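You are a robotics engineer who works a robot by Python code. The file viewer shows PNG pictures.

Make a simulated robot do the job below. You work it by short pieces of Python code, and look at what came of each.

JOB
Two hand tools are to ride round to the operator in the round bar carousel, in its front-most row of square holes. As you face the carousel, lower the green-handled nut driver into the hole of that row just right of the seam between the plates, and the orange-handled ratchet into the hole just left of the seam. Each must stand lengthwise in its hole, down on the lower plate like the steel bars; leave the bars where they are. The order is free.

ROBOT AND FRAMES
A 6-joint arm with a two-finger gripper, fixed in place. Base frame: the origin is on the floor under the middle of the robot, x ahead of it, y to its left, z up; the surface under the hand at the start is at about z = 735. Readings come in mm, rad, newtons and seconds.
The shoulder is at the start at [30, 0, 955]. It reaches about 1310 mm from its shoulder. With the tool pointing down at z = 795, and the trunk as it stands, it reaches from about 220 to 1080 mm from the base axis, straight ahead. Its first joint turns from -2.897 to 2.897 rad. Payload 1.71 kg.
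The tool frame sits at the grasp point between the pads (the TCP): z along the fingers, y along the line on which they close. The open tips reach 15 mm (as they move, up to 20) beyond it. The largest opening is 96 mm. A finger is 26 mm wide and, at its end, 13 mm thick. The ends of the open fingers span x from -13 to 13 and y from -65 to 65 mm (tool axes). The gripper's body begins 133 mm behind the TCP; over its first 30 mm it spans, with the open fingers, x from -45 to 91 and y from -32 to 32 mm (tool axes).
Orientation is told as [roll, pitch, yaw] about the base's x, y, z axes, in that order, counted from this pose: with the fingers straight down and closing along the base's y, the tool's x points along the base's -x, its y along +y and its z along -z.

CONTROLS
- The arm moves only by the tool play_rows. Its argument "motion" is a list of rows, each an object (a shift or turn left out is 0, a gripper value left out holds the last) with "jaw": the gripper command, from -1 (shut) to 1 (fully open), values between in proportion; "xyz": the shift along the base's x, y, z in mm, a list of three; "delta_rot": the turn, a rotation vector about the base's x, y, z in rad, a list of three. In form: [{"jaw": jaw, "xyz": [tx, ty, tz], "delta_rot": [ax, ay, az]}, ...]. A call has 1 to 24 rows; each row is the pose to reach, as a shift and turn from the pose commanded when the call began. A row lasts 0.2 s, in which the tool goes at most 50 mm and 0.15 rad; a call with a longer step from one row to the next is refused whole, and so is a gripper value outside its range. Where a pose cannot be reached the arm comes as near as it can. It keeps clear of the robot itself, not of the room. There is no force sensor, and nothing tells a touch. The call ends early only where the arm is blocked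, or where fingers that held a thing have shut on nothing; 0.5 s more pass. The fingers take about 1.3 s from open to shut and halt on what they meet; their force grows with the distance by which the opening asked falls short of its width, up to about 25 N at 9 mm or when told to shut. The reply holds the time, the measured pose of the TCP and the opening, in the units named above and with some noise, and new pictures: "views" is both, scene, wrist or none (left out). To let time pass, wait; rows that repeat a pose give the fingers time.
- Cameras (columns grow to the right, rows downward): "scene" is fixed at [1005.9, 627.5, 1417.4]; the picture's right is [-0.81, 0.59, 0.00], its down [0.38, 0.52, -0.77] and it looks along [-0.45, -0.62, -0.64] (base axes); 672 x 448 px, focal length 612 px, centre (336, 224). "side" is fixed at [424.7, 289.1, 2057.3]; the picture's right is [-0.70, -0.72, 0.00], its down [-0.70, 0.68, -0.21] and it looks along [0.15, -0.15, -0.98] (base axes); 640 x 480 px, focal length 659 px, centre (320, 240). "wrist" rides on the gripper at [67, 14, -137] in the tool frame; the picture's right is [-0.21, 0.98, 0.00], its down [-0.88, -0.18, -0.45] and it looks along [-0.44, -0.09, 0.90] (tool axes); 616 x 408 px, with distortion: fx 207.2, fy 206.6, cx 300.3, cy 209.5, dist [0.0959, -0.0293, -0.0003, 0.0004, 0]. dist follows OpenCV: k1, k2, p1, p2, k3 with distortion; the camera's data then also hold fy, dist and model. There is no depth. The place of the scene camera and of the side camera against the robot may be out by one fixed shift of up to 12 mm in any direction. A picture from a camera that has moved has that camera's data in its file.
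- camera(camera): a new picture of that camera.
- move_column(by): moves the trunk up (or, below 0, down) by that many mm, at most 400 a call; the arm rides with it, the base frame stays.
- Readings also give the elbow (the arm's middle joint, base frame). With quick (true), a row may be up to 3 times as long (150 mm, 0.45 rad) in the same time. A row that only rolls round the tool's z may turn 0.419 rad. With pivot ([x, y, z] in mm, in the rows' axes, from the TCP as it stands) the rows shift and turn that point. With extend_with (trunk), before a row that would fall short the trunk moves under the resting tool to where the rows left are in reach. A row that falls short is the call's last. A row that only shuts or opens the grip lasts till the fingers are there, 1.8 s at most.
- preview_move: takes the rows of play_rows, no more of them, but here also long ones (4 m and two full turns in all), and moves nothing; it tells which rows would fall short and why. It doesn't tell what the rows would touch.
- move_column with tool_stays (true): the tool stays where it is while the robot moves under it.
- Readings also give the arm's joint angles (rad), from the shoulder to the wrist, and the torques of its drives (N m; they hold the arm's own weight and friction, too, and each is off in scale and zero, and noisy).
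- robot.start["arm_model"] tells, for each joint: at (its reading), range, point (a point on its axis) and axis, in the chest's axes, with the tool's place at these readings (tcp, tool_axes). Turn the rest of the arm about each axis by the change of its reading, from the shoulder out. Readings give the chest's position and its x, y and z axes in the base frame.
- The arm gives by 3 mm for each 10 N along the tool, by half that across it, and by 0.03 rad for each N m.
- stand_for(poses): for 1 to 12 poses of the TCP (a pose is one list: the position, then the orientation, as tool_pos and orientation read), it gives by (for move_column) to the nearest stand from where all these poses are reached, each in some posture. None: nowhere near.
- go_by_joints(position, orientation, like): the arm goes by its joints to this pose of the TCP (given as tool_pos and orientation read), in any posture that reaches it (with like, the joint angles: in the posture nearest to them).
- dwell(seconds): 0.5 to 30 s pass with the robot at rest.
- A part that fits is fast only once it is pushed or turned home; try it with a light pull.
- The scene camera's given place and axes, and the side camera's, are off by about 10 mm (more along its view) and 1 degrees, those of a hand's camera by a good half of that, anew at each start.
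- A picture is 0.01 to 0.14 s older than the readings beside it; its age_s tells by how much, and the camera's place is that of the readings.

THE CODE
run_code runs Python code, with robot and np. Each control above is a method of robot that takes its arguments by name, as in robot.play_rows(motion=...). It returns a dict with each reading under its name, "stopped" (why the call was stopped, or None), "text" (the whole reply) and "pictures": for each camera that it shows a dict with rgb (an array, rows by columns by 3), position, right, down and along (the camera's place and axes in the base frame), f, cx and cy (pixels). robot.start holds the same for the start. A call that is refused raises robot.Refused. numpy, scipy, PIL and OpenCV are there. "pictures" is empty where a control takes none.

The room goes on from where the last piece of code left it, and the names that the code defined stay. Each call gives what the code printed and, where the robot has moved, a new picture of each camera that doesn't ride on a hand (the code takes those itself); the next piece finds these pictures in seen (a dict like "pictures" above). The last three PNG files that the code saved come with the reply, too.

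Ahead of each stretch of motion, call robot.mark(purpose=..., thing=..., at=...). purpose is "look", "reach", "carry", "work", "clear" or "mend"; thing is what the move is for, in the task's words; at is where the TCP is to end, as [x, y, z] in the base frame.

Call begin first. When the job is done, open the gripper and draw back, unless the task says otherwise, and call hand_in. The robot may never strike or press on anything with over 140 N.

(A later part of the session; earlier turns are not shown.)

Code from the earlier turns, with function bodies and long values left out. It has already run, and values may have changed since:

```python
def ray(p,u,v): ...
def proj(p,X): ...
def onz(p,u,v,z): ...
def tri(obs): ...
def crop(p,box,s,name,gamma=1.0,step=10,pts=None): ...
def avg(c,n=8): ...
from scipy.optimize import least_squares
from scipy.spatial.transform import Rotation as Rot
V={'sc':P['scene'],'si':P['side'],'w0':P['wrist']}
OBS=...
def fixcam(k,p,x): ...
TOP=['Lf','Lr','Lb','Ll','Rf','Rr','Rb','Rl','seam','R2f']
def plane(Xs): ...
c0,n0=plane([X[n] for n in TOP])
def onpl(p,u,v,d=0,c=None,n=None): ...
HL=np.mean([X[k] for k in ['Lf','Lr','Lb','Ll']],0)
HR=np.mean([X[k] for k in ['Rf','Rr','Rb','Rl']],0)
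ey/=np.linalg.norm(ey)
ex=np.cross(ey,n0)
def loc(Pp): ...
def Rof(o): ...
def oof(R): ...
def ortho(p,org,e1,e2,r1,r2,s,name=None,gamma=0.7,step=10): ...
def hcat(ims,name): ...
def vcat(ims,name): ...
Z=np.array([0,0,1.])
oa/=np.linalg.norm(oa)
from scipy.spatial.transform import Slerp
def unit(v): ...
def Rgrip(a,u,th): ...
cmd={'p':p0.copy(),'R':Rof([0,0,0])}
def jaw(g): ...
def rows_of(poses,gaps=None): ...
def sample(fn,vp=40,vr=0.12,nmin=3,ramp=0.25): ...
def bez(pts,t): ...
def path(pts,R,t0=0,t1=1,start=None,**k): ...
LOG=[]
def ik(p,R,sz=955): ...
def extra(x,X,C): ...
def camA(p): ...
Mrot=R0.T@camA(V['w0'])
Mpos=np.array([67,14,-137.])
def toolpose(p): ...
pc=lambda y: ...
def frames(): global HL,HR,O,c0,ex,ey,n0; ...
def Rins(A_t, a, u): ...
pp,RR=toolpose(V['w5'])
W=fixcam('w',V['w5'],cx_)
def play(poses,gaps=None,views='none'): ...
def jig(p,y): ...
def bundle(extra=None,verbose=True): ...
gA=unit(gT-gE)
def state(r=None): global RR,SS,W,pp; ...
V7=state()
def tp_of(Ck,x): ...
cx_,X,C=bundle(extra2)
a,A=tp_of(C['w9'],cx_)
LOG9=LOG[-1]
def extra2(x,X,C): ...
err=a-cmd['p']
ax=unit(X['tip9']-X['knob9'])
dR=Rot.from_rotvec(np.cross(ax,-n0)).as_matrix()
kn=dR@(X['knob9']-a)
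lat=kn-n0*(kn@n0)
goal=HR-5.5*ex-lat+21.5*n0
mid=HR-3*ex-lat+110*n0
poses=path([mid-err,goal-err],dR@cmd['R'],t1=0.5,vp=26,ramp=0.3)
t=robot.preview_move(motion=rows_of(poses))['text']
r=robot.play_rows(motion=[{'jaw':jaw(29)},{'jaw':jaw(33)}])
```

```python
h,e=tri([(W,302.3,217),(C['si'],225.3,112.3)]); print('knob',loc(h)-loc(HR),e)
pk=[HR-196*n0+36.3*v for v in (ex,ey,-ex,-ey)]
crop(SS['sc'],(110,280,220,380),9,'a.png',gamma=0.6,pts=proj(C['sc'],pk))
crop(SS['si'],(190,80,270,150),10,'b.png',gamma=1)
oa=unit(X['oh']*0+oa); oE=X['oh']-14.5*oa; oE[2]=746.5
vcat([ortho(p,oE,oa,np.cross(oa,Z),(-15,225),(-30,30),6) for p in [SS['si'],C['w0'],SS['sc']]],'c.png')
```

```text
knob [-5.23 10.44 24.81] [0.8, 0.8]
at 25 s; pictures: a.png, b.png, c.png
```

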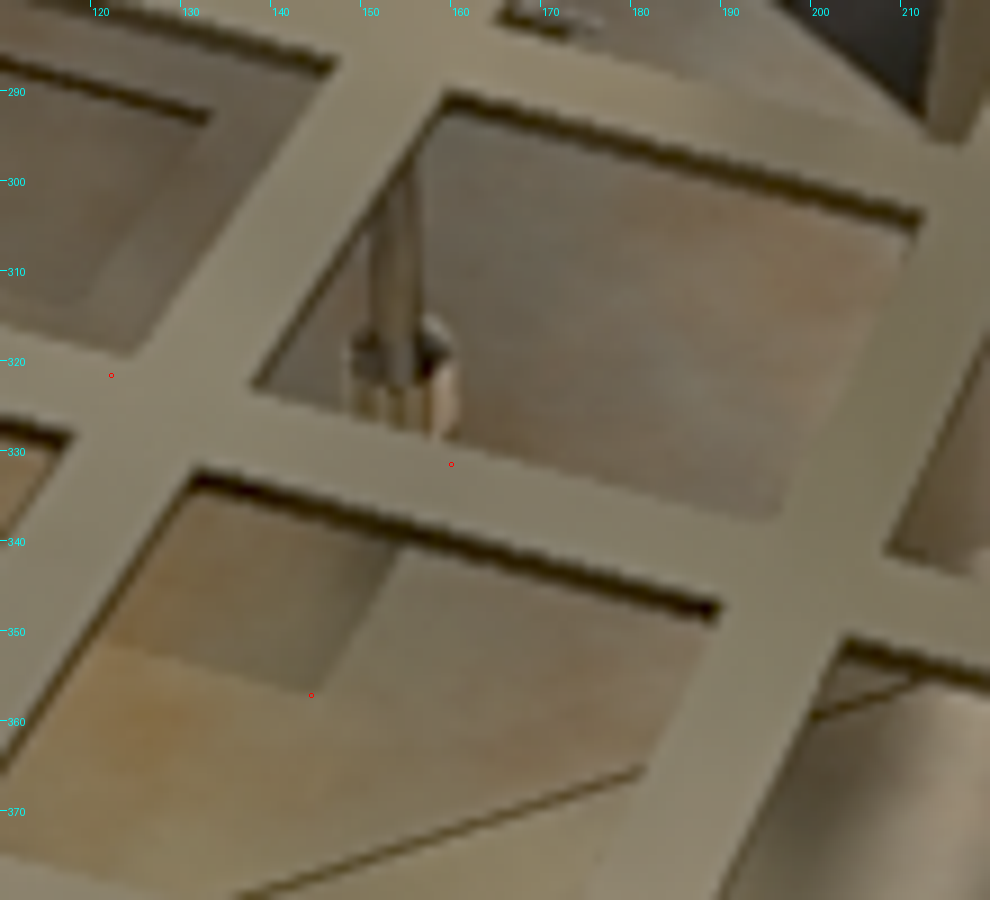

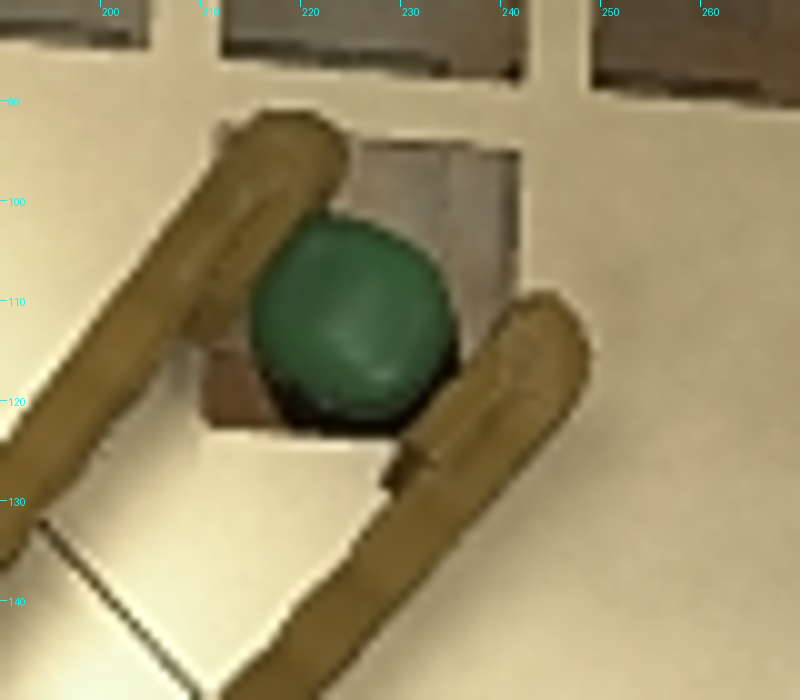

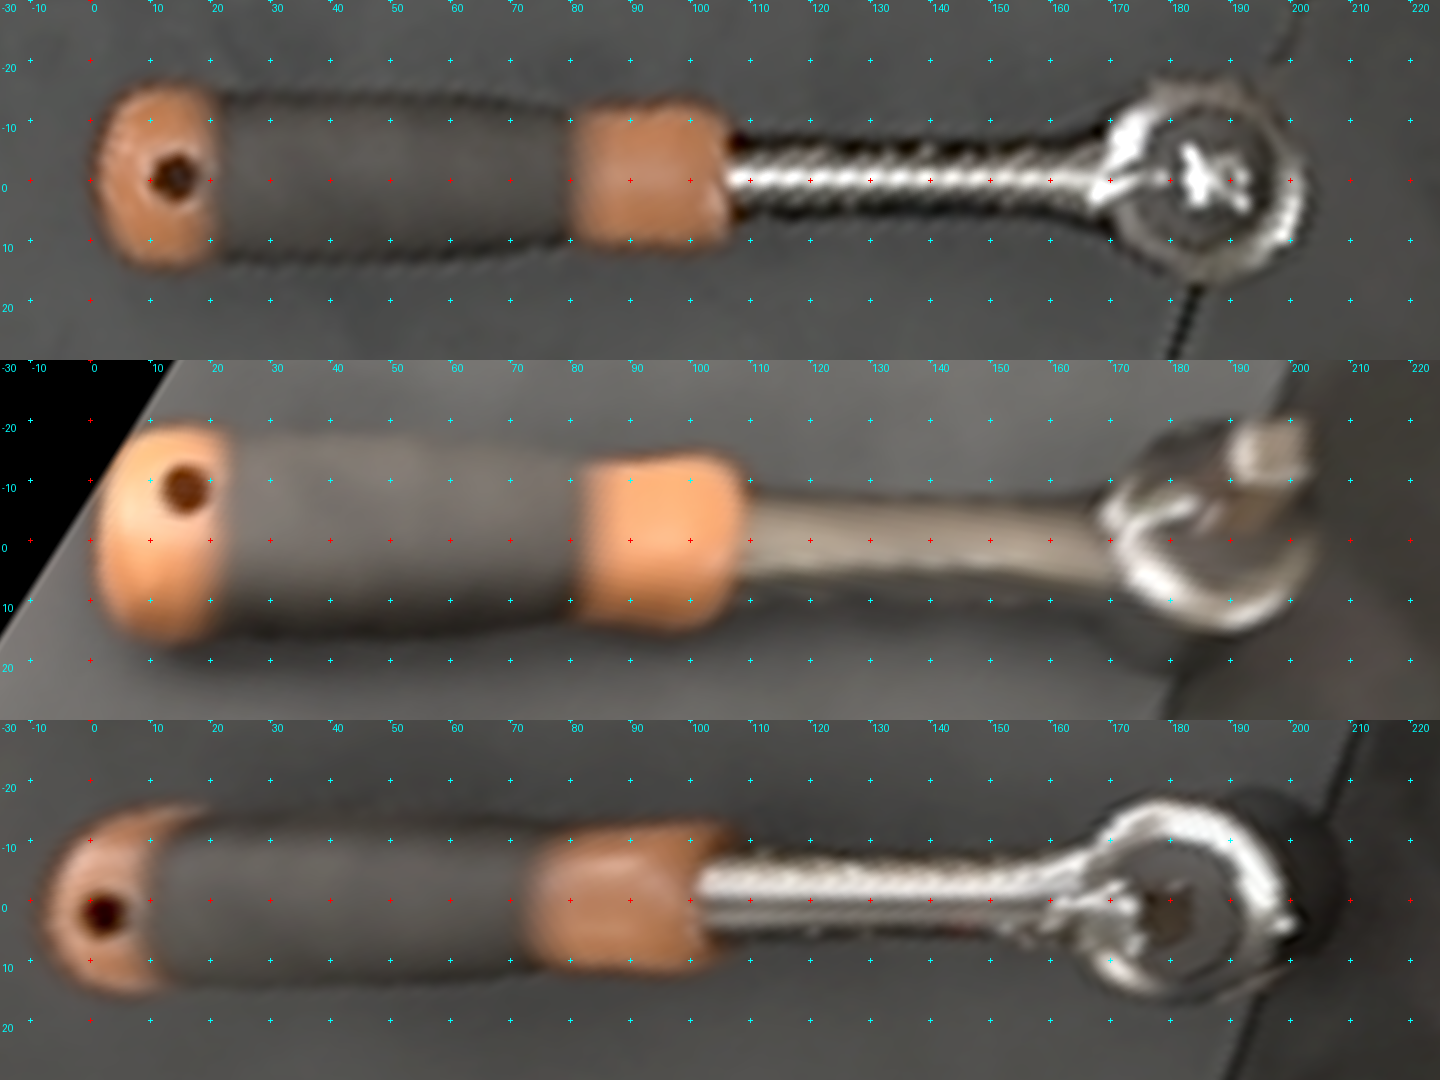

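```python
up=cmd['p']+62*n0+18*ey-12*ex
robot.mark(purpose='clear',thing='green-handled nut driver',at=up.tolist())
poses=path([cmd['p']+40*n0,up],cmd['R'],vp=20,ramp=0.4)
print([np.round(loc(p)[2]) for p,R in poses])
r=play(poses,[50]+[58]*(len(poses)-1))
V['w11']=state(); S11=SS
crop(W,(200,130,440,330),5,'a.png',gamma=0.8,pts=proj(W,[X[k] for k in TOP]))
crop(SS['sc'],(90,160,230,370),5,'b.png',gamma=0.6,pts=proj(C['sc'],pk))
crop(SS['si'],(190,80,270,150),10,'c.png',gamma=1)
```

```text
[np.float64(26.0), np.float64(37.0), np.float64(55.0), np.float64(71.0), np.float64(81.0), np.float64(84.0)]
{'clock': 27.0, 'tool_pos': [822.7, 105.0, 1075.0], 'orientation': [-0.733, 1.159, 1.083], 'finger_gap': 58.3, 'joint angles': [-0.445, 0.576, 0.0, 2.047, -1.271, 1.714, -1.225], 'joint torques': [0.9, -35.78, -0.5, -14.18, -1.28, 0.41, -0.28], 'stopped': None}
err [-0.29  0.69  0.06] [-5.7  0.1 -3.5] mrad
cam pose [ 822.12  105.91 1074.69] err [-0.87  1.61 -0.25] [-3.91  0.48 -3.24]
at 27 s; pictures: scene, side, a.png, b.png, c.png
```

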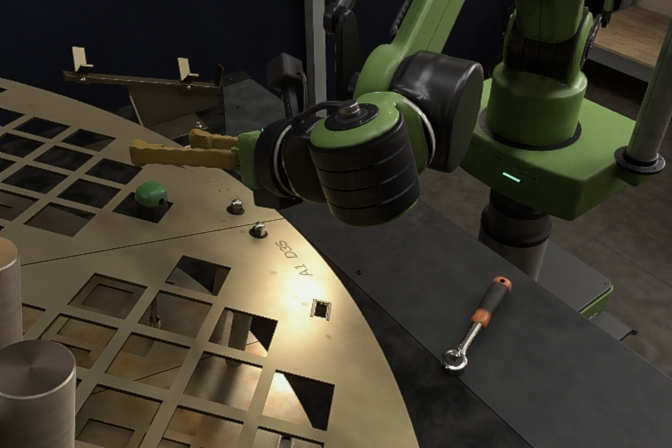

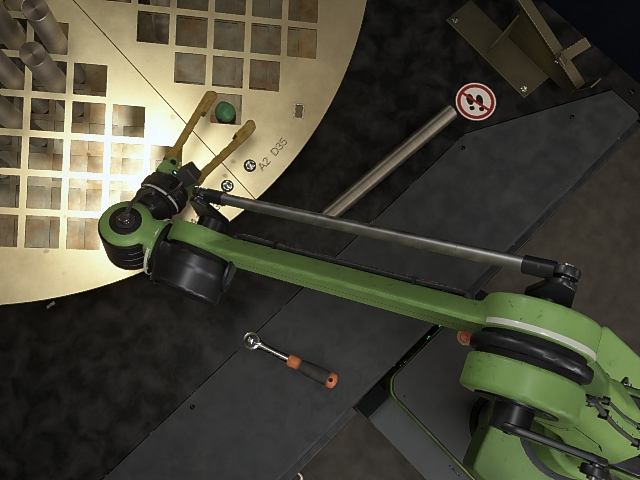

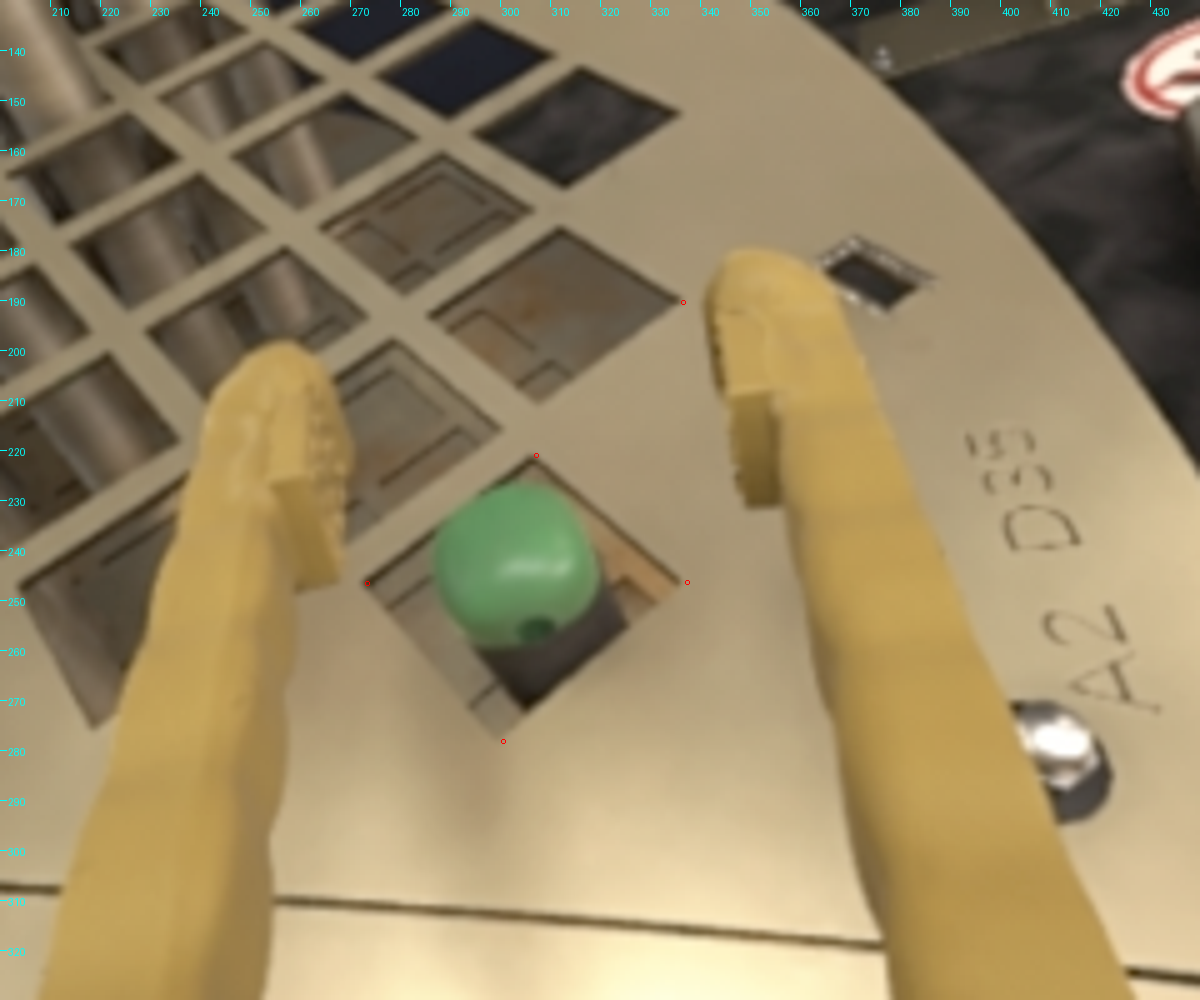

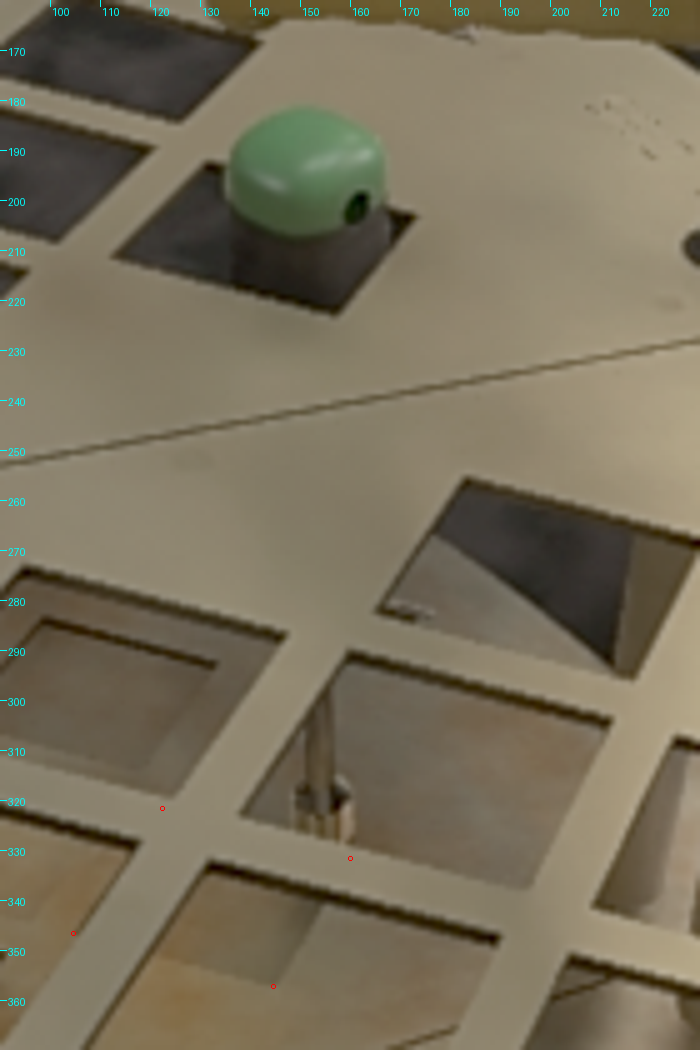

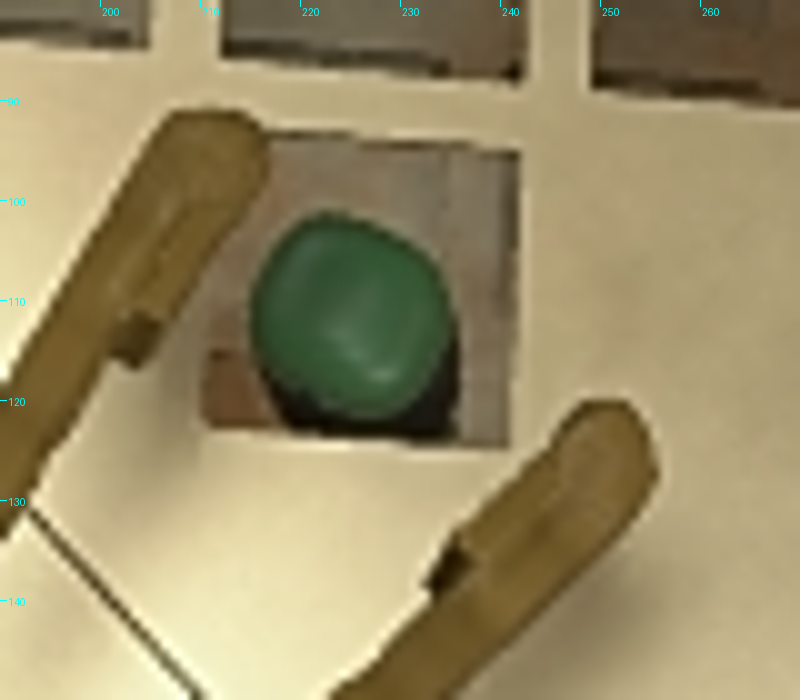

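```python
def pnp(W,obs):
    Xs=np.array([o[0] for o in obs]); uv=np.array([o[1] for o in obs]); sg=np.array([1,1,1,.002,.002,.002])
    s_=least_squares(lambda y:np.r_[(proj(jig(W,y),Xs)-uv).ravel()/0.35,y/sg],np.zeros(6),x_scale=sg); print('pnp',s_.x[:3],np.abs(s_.fun[:-6]).max()*.35); return jig(W,s_.x)
W2=pnp(W,[(X['Rf'],(336.5,246.3)),(X['Rr'],(306.7,220.8)),(X['Rb'],(272.3,246.3)),(X['Rl'],(300,277.6)),(X['R2f'],(336.6,190))])
h,e=tri([(W2,307.3,255.6),(C['sc'],161.3,201.3)]); print('hang hole',loc(h)-loc(HR),e)
k,e=tri([(W2,303.2,242.8),(C['sc'],151,194.2),(C['si'],225.2,111.6)]); print('knob',loc(k)-loc(HR),e)
print('axial gh->tip',(X['gtip2']-X['gh2'])@gA)
for d_ in [170,173,176]: print(d_,loc(onpl(C['sc'],154.6,319.7,d_))-loc(HR))
os_=np.cross(oa,Z); oT=oE+202.5*oa+0*os_; oT[2]=744; oE=oE+0*oa-0.7*os_; oE[2]=746.8; oA=unit(oT-oE)
Ro=Rgrip(oA,Z,69); po=oE+33*oA; po[2]=756.3
pre=po-38*Ro[:,2]
poses=path([cmd['p']+[-170,50,50],pre+[40,-20,270],pre],Ro,t0=0.05,t1=0.88,vp=43)
print(len(poses),robot.preview_move(motion=rows_of(poses+[(po,Ro)]))['text'])
body=np.array([[x,y,z] for x,y,z in [(13,50,19),(-13,50,19),(13,-50,19),(-13,-50,19),(-45,32,-133),(-45,-32,-133),(91,32,-133),(91,-32,-133),(-50,50,-290),(-50,-50,-290),(50,50,-290),(50,-50,-290)]])
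def clear(p,R,pts=body):
    L=np.array([loc(p+R@b) for b in pts]); rad=np.hypot(L[:,0]-430,L[:,1])-577
    return np.where(rad<0,L[:,2],np.hypot(rad,np.maximum(L[:,2],0))).min()
for p,R in poses: print(p,round(clear(p,R)),ik(p,R))
```

```text
pnp [-0.42  0.11 -0.7 ] 0.4307410352723764
hang hole [-9.15 22.1  18.38] [0.0, 0.0]
knob [-3.91  8.41 20.11] [0.2, 0.8, 0.7]
axial gh->tip 217.83204830460215
170 [ -25.26    2.81 -169.99]
173 [ -26.87   -0.35 -172.99]
176 [ -28.48   -3.51 -175.99]
Traceback (most recent call last):
  File "code35", line 14, in <module>
    print(len(poses),robot.preview_move(motion=rows_of(poses+[(po,Ro)]))['text'])
                     ~~~~~~~~~~~~~~~~~~^^^^^^^^^^^^^^^^^^^^^^^^^^^^^^^^^
Refused: the rows must be a list of 1 to 24 entries
at 27 s; pictures: none, as the robot has not moved
```

```python
poses=path([cmd['p']+[-170,50,40],pre+[40,-20,250],pre],Ro,t0=0.02,t1=0.9,vp=45,vr=0.135,ramp=0.2)
print(len(poses),robot.preview_move(motion=rows_of(poses+[(po,Ro)]))['text'])
body=np.array([[x,y,z] for x,y,z in [(13,50,19),(-13,50,19),(13,-50,19),(-13,-50,19),(-45,32,-133),(-45,-32,-133),(91,32,-133),(91,-32,-133),(-50,50,-290),(-50,-50,-290),(50,50,-290),(50,-50,-290)]])
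def clear(p,R,pts=body):
    L=np.array([loc(p+R@b) for b in pts]); rad=np.hypot(L[:,0]-430,L[:,1])-577
    return np.where(rad<0,L[:,2],np.hypot(rad,np.maximum(L[:,2],0))).min()
for p,R in poses: print(p,round(clear(p,R)),ik(p,R))
```

```text
20 every row is in reach
[ 817.76  105.85 1076.14] 67 [-0.44 -1.26  1.71 -1.24]
[ 804.6   109.85 1078.81] 73 [-0.45 -1.24  1.72 -1.21]
[ 784.53  116.17 1082.  ] 80 [-0.46 -1.17  1.75 -1.14]
[ 756.31  125.52 1084.65] 87 [-0.47 -1.08  1.78 -1.04]
[ 724.07  136.78 1085.04] 94 [-0.49 -0.98  1.8  -0.92]
[ 692.08  148.5  1082.52] 106 [-0.5  -0.88  1.81 -0.8 ]
[ 660.61  160.52 1077.  ] 118 [-0.51 -0.77  1.8  -0.68]
[ 629.89  172.67 1068.38] 120 [-0.53 -0.67  1.78 -0.56]
[ 600.19  184.78 1056.57] 124 [-0.54 -0.58  1.75 -0.44]
[ 571.76  196.71 1041.47] 133 [-0.55 -0.49  1.71 -0.32]
[ 544.85  208.28 1023.01] 147 [-0.56 -0.41  1.65 -0.22]
[ 519.72  219.33 1001.07] 165 [-0.57 -0.33  1.59 -0.11]
[496.62 229.7  975.58] 186 [-0.58 -0.26  1.52 -0.02]
[475.79 239.22 946.43] 210 [-0.59 -0.21  1.44  0.08]
[457.51 247.74 913.54] 236 [-0.6  -0.15  1.35  0.16]
[442.01 255.09 876.81] 264 [-0.61 -0.11  1.27  0.25]
[430.76 260.51 840.82] 286 [-0.63 -0.1   1.23  0.3 ]
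[424.44 263.61 813.83] 295 [-0.64 -0.11  1.23  0.31]
[421.37 265.13 797.45] 298 [-0.65 -0.11  1.23  0.32]
[420.46 265.58 791.96] 300 [-0.65 -0.11  1.24  0.32]
at 27 s; pictures: scene, side
```

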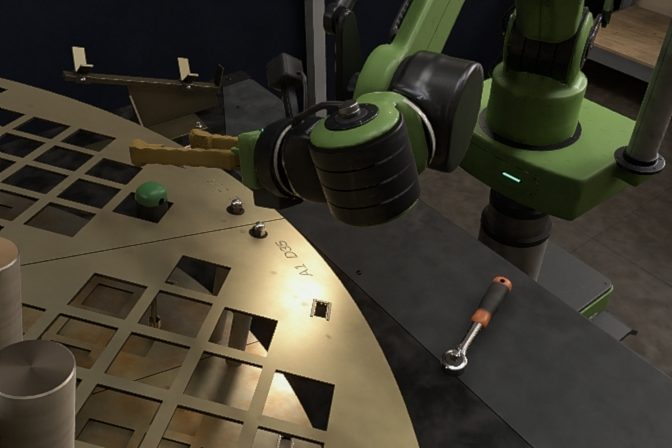

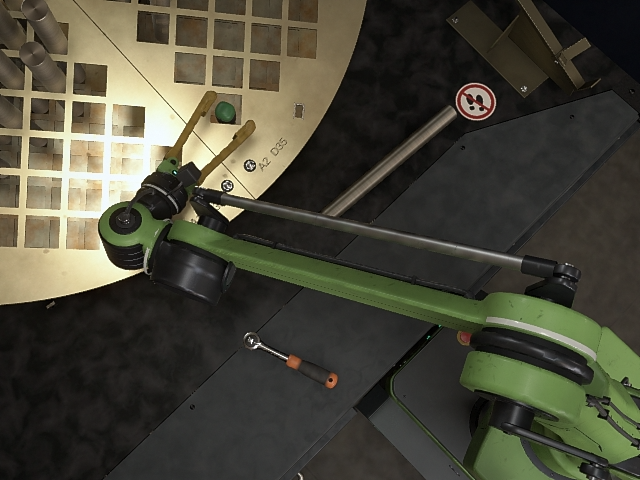

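```python
robot.mark(purpose='reach',thing='orange-handled ratchet',at=po.tolist())
r=play(poses)
V['w12']=state(); S12=SS
crop(W,(220,130,400,310),6,'a.png',gamma=0.7,pts=proj(W,[X['oh'],oE,oT]))
```

```text
{'clock': 31.5, 'tool_pos': [419.8, 267.2, 791.7], 'orientation': [-0.001, -0.352, 0.347], 'finger_gap': 58.3, 'joint angles': [-0.682, 0.152, 0.0, 2.691, -0.131, 1.229, 0.358], 'joint torques': [1.66, -15.21, -0.09, -8.73, -0.03, -0.01, -0.31], 'stopped': None}
err [-0.66  1.62 -0.26] [-1.1  0.3  0.5] mrad
cam pose [417.55 266.53 792.08] err [-2.91  0.95  0.12] [1.99 0.38 0.89]
at 31 s; pictures: scene, side, a.png
```

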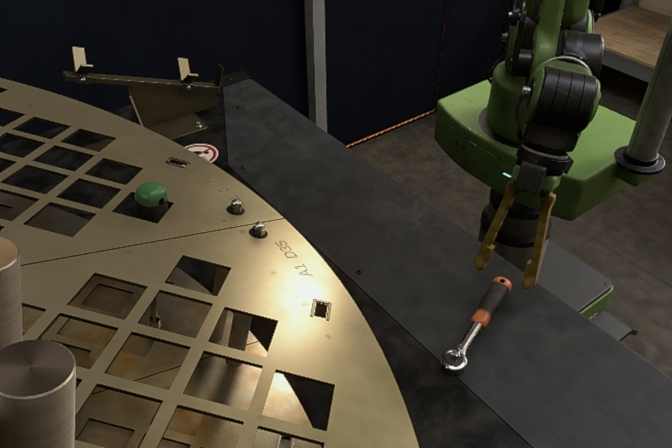

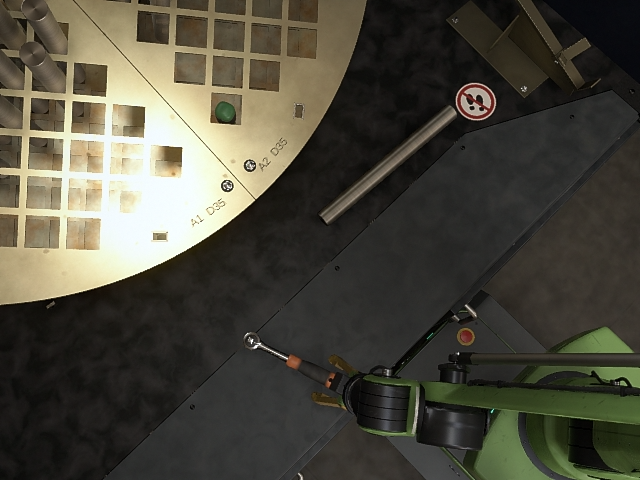

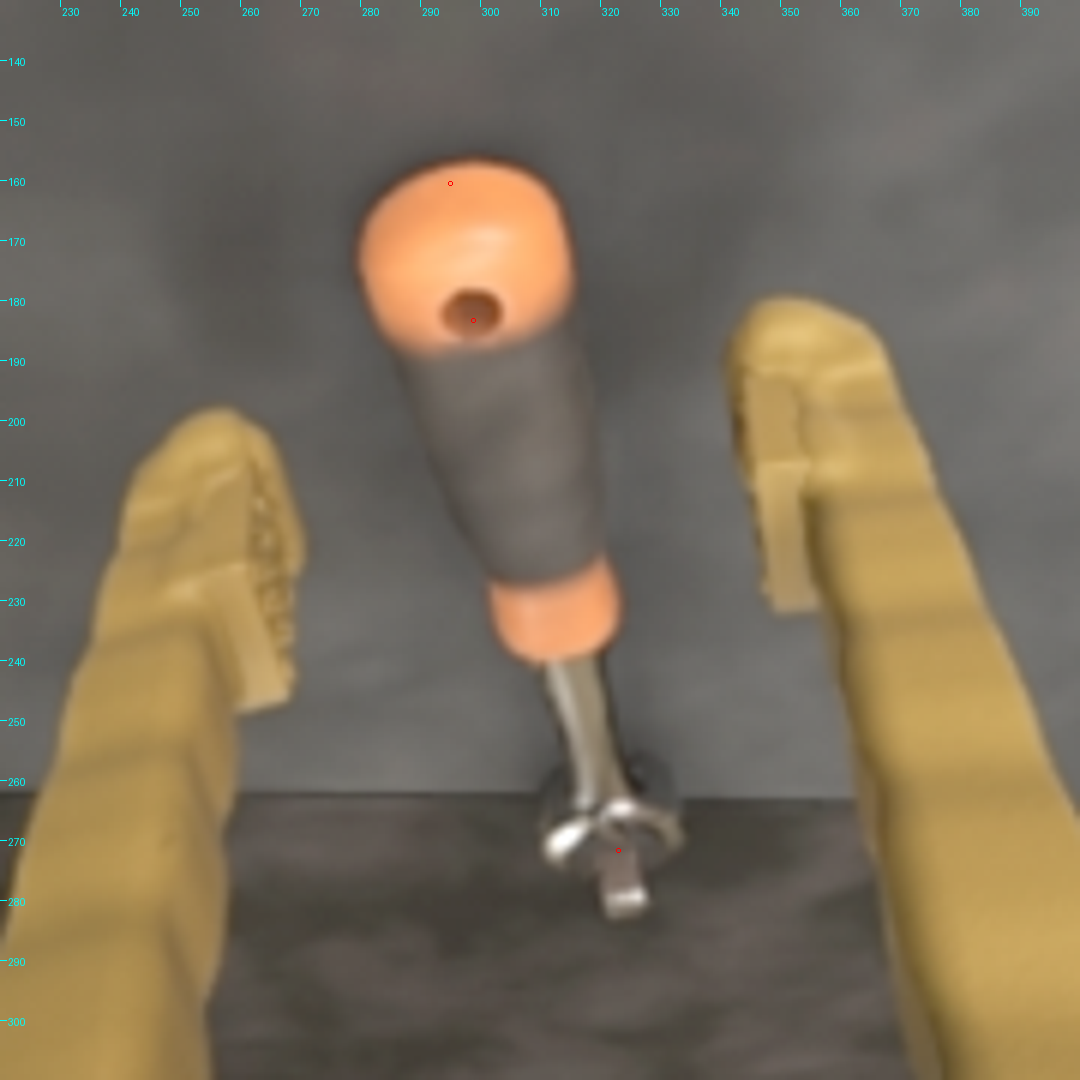

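```python
drv,e=tri([(C['si'],250.6,340.8),(C['w0'],514.3,123.7),(W,324.2,280.5+0.5)]); print('drive top',drv,e)
err=np.array([-1.5,1.3,-0.5])
poses=path([po-err],Ro,vp=25)
r=play(poses+[poses[-1]],[58]*len(poses)+[0])
V13=state(); p13,R13=(pp+np.array(r['tool_pos']))/2,RR
oE_t=RR.T@(oE-p13); oT_t=RR.T@(oT-p13); oh_t=RR.T@(X['oh']-p13); od_t=RR.T@(drv-p13); print(oE_t,oT_t)
crop(W,(220,130,400,320),6,'a.png',gamma=0.7,pts=proj(W,[pp+RR@v for v in (oE_t,oT_t,oh_t,od_t)]))
```

```text
drive top [575.55 322.07 766.3 ] [0.7, 0.2, 0.5]
{'clock': 33.9, 'tool_pos': [433.1, 269.0, 757.5], 'orientation': [0.002, -0.348, 0.343], 'finger_gap': 28.9, 'joint angles': [-0.663, 0.283, 0.0, 2.808, -0.12, 1.229, 0.337], 'joint torques': [1.12, -17.5, -0.06, -6.74, 0.18, -0.33, -0.35], 'stopped': None}
err [-1.21  0.27  0.7 ] [ 0.2  5.1 -2.5] mrad
cam pose [431.93 270.27 757.84] err [-2.38  1.54  1.04] [1.08 4.25 1.2 ]
[34.34  0.29 -0.93] [-154.99    0.04   70.96]
at 34 s; pictures: scene, side, a.png
```

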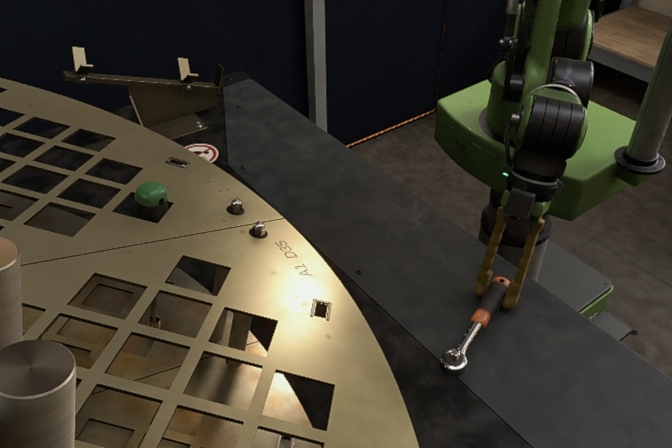

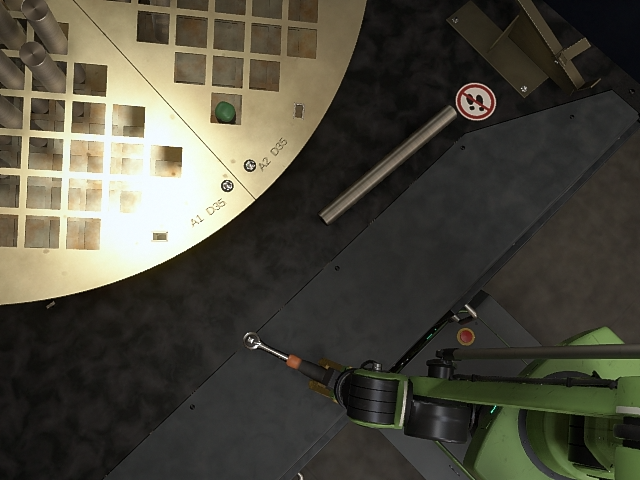

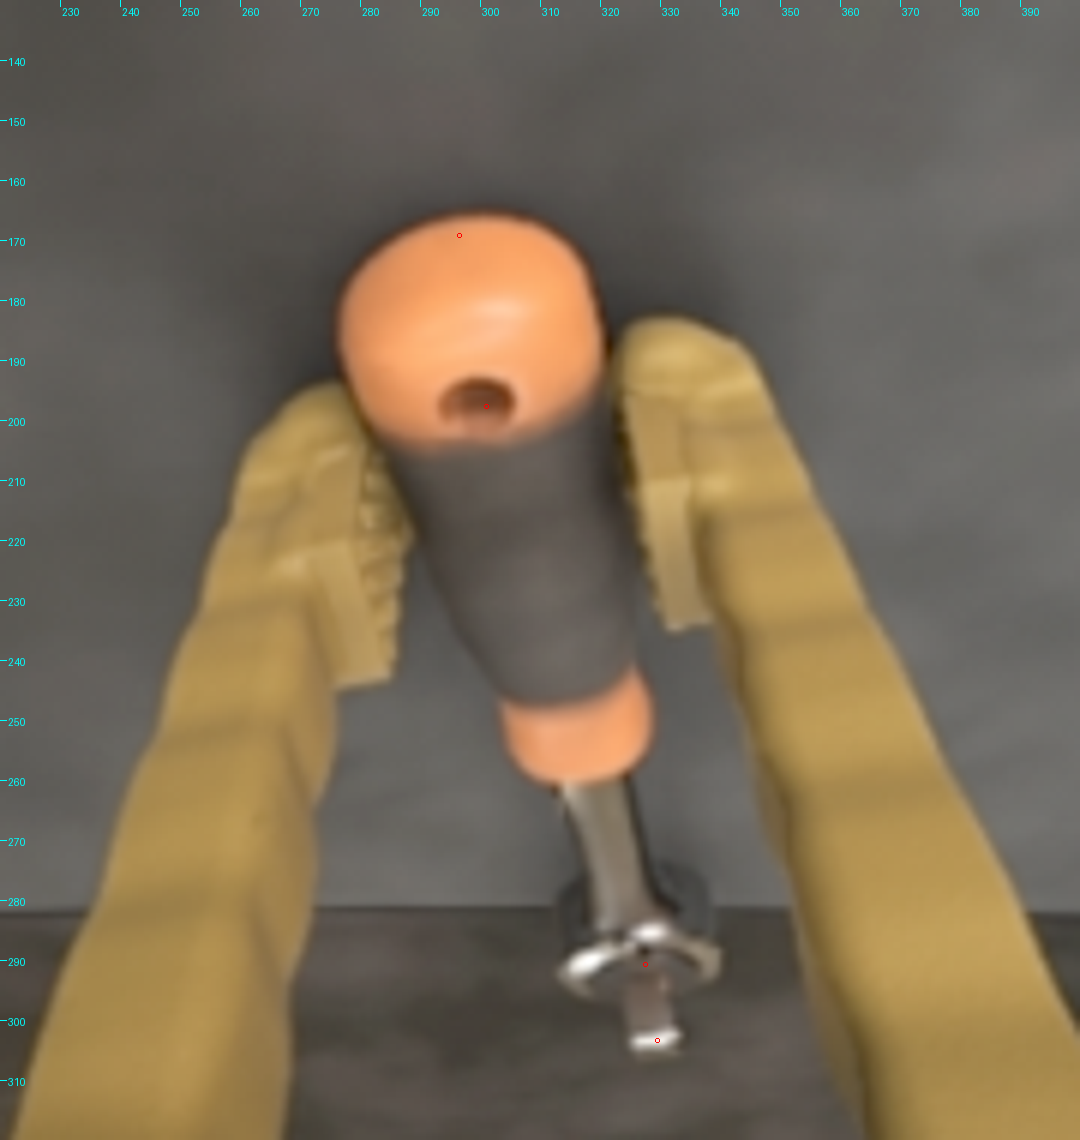

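```python
oA_t=unit(oT_t-oE_t); oH_t=oT_t-16.5*oA_t
uL=unit(ey-0.25*ex)
RiL=Rins(oA_t,-n0,uL)
robot.mark(purpose='carry',thing='orange-handled ratchet',at=(HL+21*n0+10*ey-9*ex).tolist())
def headpath(pts,R,t0=0,t1=1,**k):
    h0=cmd['p']+cmd['R']@oH_t; sl=Slerp([0,1],Rot.from_matrix([cmd['R'],R]))
    def fn(t):
        Rr=sl(np.clip((t-t0)/(t1-t0),0,1)).as_matrix(); return bez([h0]+list(pts),t)-Rr@oH_t,Rr
    return sample(fn,**k)
h0=cmd['p']+cmd['R']@oH_t
Rm=Rot.from_rotvec(cmd['R'][:,1]*np.radians(14)).as_matrix()@cmd['R']
poses=headpath([h0+[0,0,14],h0+[0,0,18]],Rm,vp=22)
print([p.round() for p,R in poses])
r=play(poses)
V14=state()
crop(W,(220,130,400,320),6,'a.png',gamma=0.7,pts=proj(W,[pp+RR@v for v in (oE_t,oT_t,oh_t,od_t)]))
```

```text
[array([435., 269., 766.]), array([437., 270., 784.]), array([439., 271., 803.]), array([442., 271., 812.])]
{'clock': 35.4, 'tool_pos': [441.8, 274.1, 810.7], 'orientation': [0.002, -0.101, 0.343], 'finger_gap': 28.9, 'joint angles': [-0.618, 0.183, 0.0, 2.531, -0.037, 1.457, 0.276], 'joint torques': [0.51, -18.72, -0.67, -10.76, 0.0, -0.14, -0.29], 'stopped': None}
err [ 0.27  2.76 -0.84] [-0.6  7.6 -3. ] mrad
cam pose [440.65 272.92 811.1 ] err [-0.88  1.58 -0.44] [ 0.15  3.09 -0.71]
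at 35 s; pictures: scene, side, a.png
```

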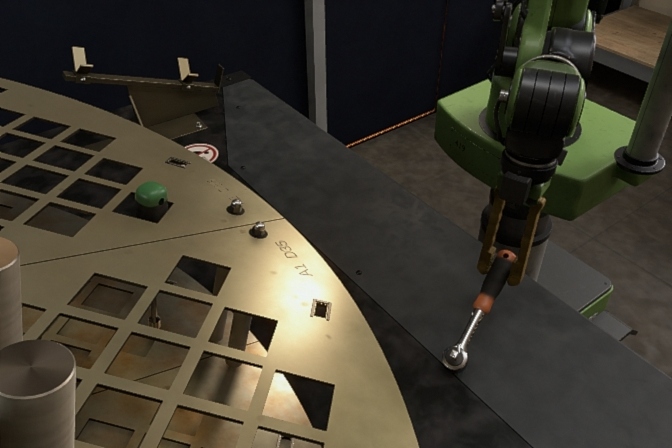

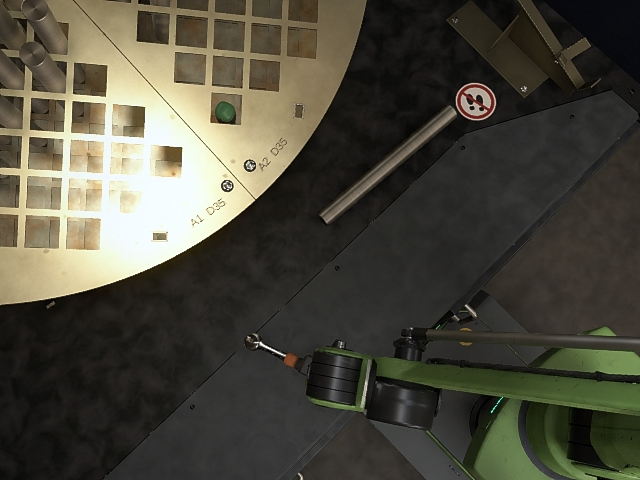

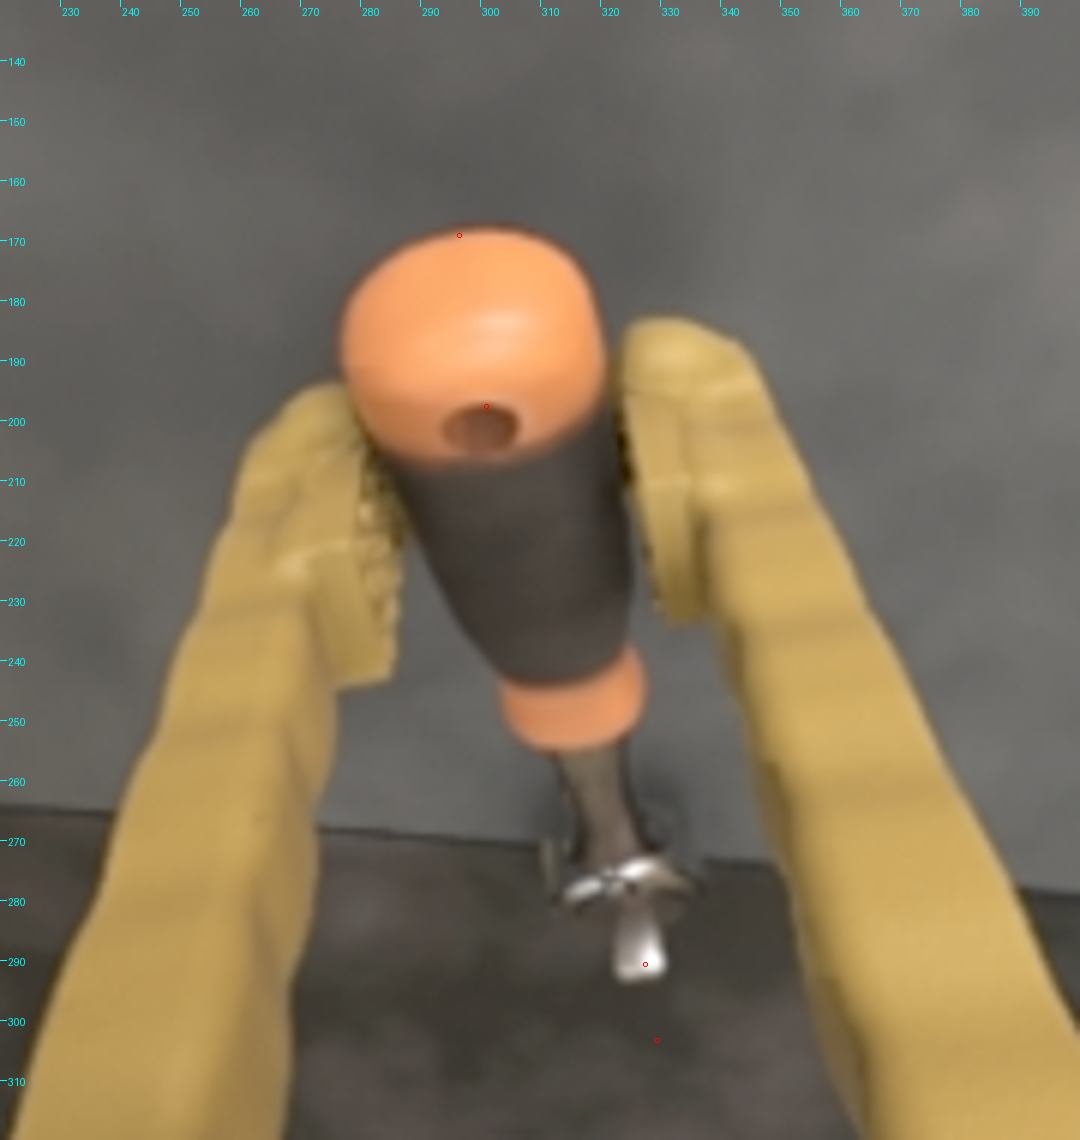

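```python
piv0=oE_t+36.5*oA_t
base=dict(E=oE_t.copy(),T=oT_t.copy(),h=oh_t.copy(),d=od_t.copy(),H=oH_t.copy())
Wt=fixcam('w',dict(V13,position=Mpos,right=Mrot[:,0],down=Mrot[:,1],along=Mrot[:,2]),cx_)
def held(uvh,uvd):
    def mv(y,v): return piv0+y[3:]+Rot.from_rotvec(y[:3]).apply(v-piv0)
    sg=np.array([.02,1,.02,1,1,1])
    s_=least_squares(lambda y:np.r_[(proj(Wt,[mv(y,base['h']),mv(y,base['d'])])-[uvh,uvd]).ravel()/0.3,y/sg],np.zeros(6))
    print('turn deg',np.degrees(s_.x[:3]),'shift',s_.x[3:]); return {k:mv(s_.x,v) for k,v in base.items()}
_=held((299.5,197.3),(328.9,303.3))
Hd=held((300.2,201.2),(326.8,292))
oH_t=Hd['H']; oA_t=unit(Hd['T']-Hd['E']); oU_t=np.cross(oA_t,[0,1,0]); print('theta',np.degrees(np.arccos(oA_t[2])),oU_t)
def low(R):
    uz=(R@oU_t)[2]; return 16.7*np.sqrt(1-uz*uz)+9.5*abs(uz)
h0=cmd['p']+cmd['R']@oH_t; print('head',h0,h0[2]-low(cmd['R']))
uL=unit(ey-0.35*ex); RiL=Rins(oA_t,-n0,uL)
sl=Slerp([0,1],Rot.from_matrix([cmd['R'],RiL])); z0=h0[2]-low(cmd['R'])
def fn(t):
    Rr=sl(0.92*t).as_matrix(); h=h0.copy(); h[2]=z0+low(Rr)+10*t+35*np.clip((t-0.7)/0.3,0,1)**2; h[1]-=15*np.clip((t-0.7)/0.3,0,1)**2
    return h-Rr@oH_t,Rr
poses=sample(fn,vr=0.13,ramp=0.2)
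print(len(poses),robot.preview_move(motion=rows_of(poses))['text'])
for p,R in poses: print(p,R@oA_t,round((R@oU_t)[2],2),round(R[2,1],2),round(clear(p,R)),ik(p,R))
```

```text
turn deg [-0.29 -0.08  0.03] shift [ 0.42 -0.91  0.13]
turn deg [-0.26  5.39  0.14] shift [ 0.16 -0.94  0.  ]
theta 63.81598935533973 [-0.44  0.   -0.9 ]
head [574.91 318.44 748.46] 733.8312002697919
17 would fall short: row 13, 14, 15, 16, 17 (row 13: joint 5 at its end (1 is at the shoulder); short by 6.0 mm and 0.07 rad; no clear posture reaches the last pose from here; it does with the tool turned by [-0.052, -0.122, 0.227] rad about the base axes; with extend_with the robot looks for a place from which the rows are in reach)
[442.31 270.69 812.89] [ 0.88  0.32 -0.35] 0.94 -0.01 247 [-0.6  -0.04  1.48  0.24]
[444.7  268.89 816.99] [ 0.86  0.34 -0.37] 0.93 -0.05 243 [-0.6  -0.06  1.51  0.21]
[448.89 266.4  823.97] [ 0.84  0.36 -0.41] 0.91 -0.1 237 [-0.62 -0.1   1.56  0.16]
[454.82 264.09 833.35] [ 0.8   0.38 -0.47] 0.87 -0.17 231 [-0.64 -0.16  1.62  0.1 ]
[461.22 262.94 842.92] [ 0.76  0.4  -0.52] 0.82 -0.23 226 [-0.66 -0.23  1.69  0.03]
[467.86 263.04 852.26] [ 0.71  0.4  -0.58] 0.77 -0.28 223 [-0.68 -0.3   1.75 -0.04]
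[474.63 264.38 861.23] [ 0.67  0.4  -0.63] 0.7 -0.33 221 [-0.71 -0.37  1.8  -0.12]
[481.45 266.95 869.67] [ 0.62  0.39 -0.68] 0.63 -0.37 217 [-0.73 -0.44  1.86 -0.2 ]
[488.2  270.7  877.49] [ 0.57  0.37 -0.73] 0.55 -0.39 207 [-0.76 -0.52  1.9  -0.29]
[494.78 275.58 884.56] [ 0.52  0.34 -0.78] 0.47 -0.41 198 [-0.78 -0.6   1.95 -0.39]
[501.08 281.51 890.79] [ 0.48  0.31 -0.82] 0.38 -0.42 190 [-0.81 -0.69  1.98 -0.49]
[507.02 287.86 897.38] [ 0.44  0.26 -0.86] 0.3 -0.41 183 [-0.83 -0.78  2.01 -0.59]
[512.51 293.31 907.1 ] [ 0.4   0.21 -0.89] 0.21 -0.4 176 [-0.86 -0.87  2.03 -0.7 ]
[517.34 297.61 919.66] [ 0.36  0.16 -0.92] 0.12 -0.37 169 [-0.88 -0.96  2.04 -0.82]
[520.6  300.1  931.11] [ 0.33  0.12 -0.94] 0.06 -0.35 165 [-0.89 -1.03  2.03 -0.9 ]
[522.38 301.27 938.79] [ 0.32  0.09 -0.94] 0.02 -0.33 163 [-0.9  -1.07  2.03 -0.95]
[522.95 301.6  941.49] [ 0.32  0.08 -0.95] 0.01 -0.32 162 [-0.9  -1.08  2.03 -0.97]
at 35 s; pictures: scene, side
```

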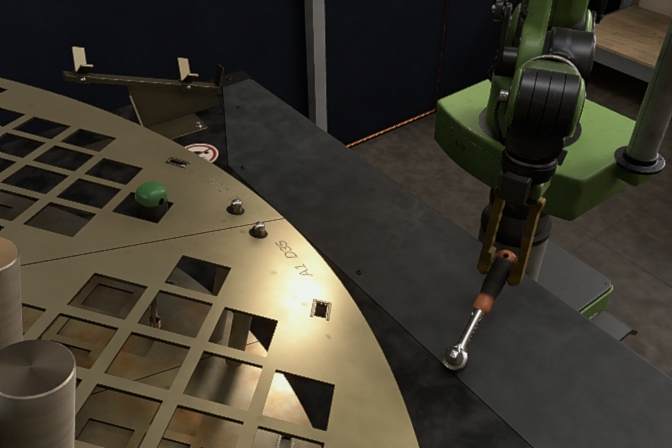

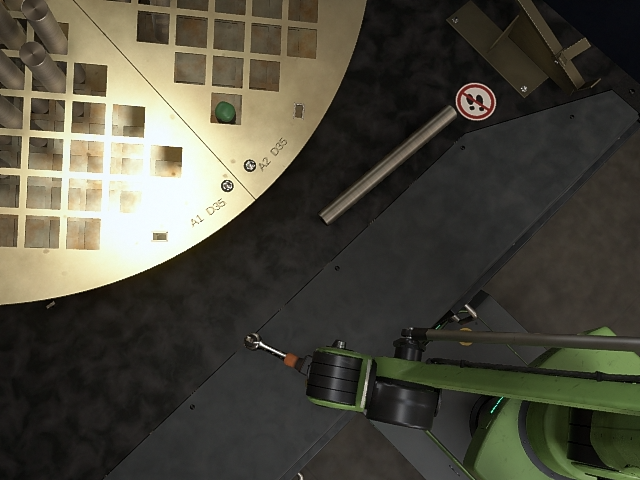

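```python
Rc=cmd['R'].copy()
def fn(t):
    Rr=Rot.from_rotvec(Z*np.radians(92*(1.25*t-0.25*t*t))).as_matrix()@Rot.from_rotvec(Rc[:,1]*np.radians(62*t)).as_matrix()@Rc
    w=np.clip((t-0.75)/0.25,0,1)**2
    h=h0.copy(); h[2]=z0+low(Rr)+9*t+30*w; h[1]-=12*w
    return h-Rr@oH_t,Rr
poses=sample(fn,vr=0.135,ramp=0.18)
t=robot.preview_move(motion=rows_of(poses))['text']; print(len(poses),t)
for p,R in poses: print(p,R@oA_t,round((R@oU_t)[2],2),round(R[2,1],2),round(clear(p,R)),ik(p,R))
assert 'every row' in t and max(ik(p,R)[2] for p,R in poses)<1.97
r=play(poses)
V15=state()
crop(W,(220,130,400,320),6,'a.png',gamma=0.7,pts=proj(Wt,[Hd[k] for k in 'EThd']))
```

```text
18 every row is in reach
[442.97 269.18 813.1 ] [ 0.88  0.33 -0.35] 0.94 0.0 245 [-0.59 -0.02  1.47  0.22]
[447.56 262.99 817.77] [ 0.85  0.37 -0.38] 0.93 0.0 235 [-0.57 -0.01  1.5   0.15]
[456.06 253.62 825.46] [ 0.79  0.44 -0.42] 0.91 0.0 220 [-0.54 -0.    1.55  0.03]
[468.31 243.53 835.18] [ 0.72  0.51 -0.48] 0.88 0.0 200 [-0.51 -0.    1.61 -0.11]
[481.81 235.79 844.75] [ 0.63  0.56 -0.54] 0.84 0.0 182 [-0.49 -0.03  1.68 -0.24]
[496.01 230.66 854.03] [ 0.54  0.6  -0.59] 0.81 0.0 167 [-0.49 -0.06  1.74 -0.36]
[510.44 228.23 862.94] [ 0.44  0.62 -0.65] 0.76 0.0 154 [-0.49 -0.11  1.79 -0.48]
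[524.62 228.5  871.44] [ 0.35  0.63 -0.7 ] 0.72 -0.0 144 [-0.51 -0.17  1.84 -0.58]
[538.07 231.41 879.45] [ 0.25  0.61 -0.75] 0.66 -0.0 138 [-0.53 -0.24  1.88 -0.69]
[550.34 236.79 886.89] [ 0.17  0.58 -0.79] 0.61 0.0 137 [-0.56 -0.32  1.91 -0.79]
[560.99 244.39 893.68] [ 0.1   0.54 -0.84] 0.55 0.0 135 [-0.59 -0.4   1.93 -0.88]
[569.66 253.93 899.74] [ 0.03  0.48 -0.88] 0.48 0.0 123 [-0.63 -0.49  1.95 -0.97]
[576.03 265.01 904.98] [-0.01  0.41 -0.91] 0.41 -0.0 115 [-0.67 -0.59  1.95 -1.06]
[579.86 276.45 911.21] [-0.05  0.33 -0.94] 0.34 -0.0 110 [-0.71 -0.69  1.95 -1.14]
[580.99 286.26 921.88] [-0.06  0.25 -0.97] 0.26 0.0 107 [-0.75 -0.79  1.94 -1.22]
[580.   292.41 933.57] [-0.06  0.18 -0.98] 0.19 0.0 105 [-0.78 -0.87  1.93 -1.28]
[578.61 295.32 942.1 ] [-0.05  0.14 -0.99] 0.15 0.0 105 [-0.8  -0.91  1.92 -1.31]
[578.02 296.15 945.2 ] [-0.05  0.13 -0.99] 0.14 -0.0 106 [-0.8  -0.93  1.92 -1.32]
{'clock': 39.2, 'tool_pos': [578.1, 298.9, 944.9], 'orientation': [-0.002, 0.976, 1.948], 'finger_gap': 28.9, 'joint angles': [-0.826, 0.468, 0.0, 2.299, -0.935, 1.929, -1.299], 'joint torques': [1.11, -30.5, -0.66, -13.27, -1.27, 0.57, -0.22], 'stopped': None}
err [ 0.08  2.75 -0.3 ] [-1.7 -1.9 -2.3] mrad
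cam pose [576.53 298.81 944.08] err [-1.49  2.67 -1.13] [ 3.14  2.19 -0.1 ]
at 39 s; pictures: scene, side, a.png
```

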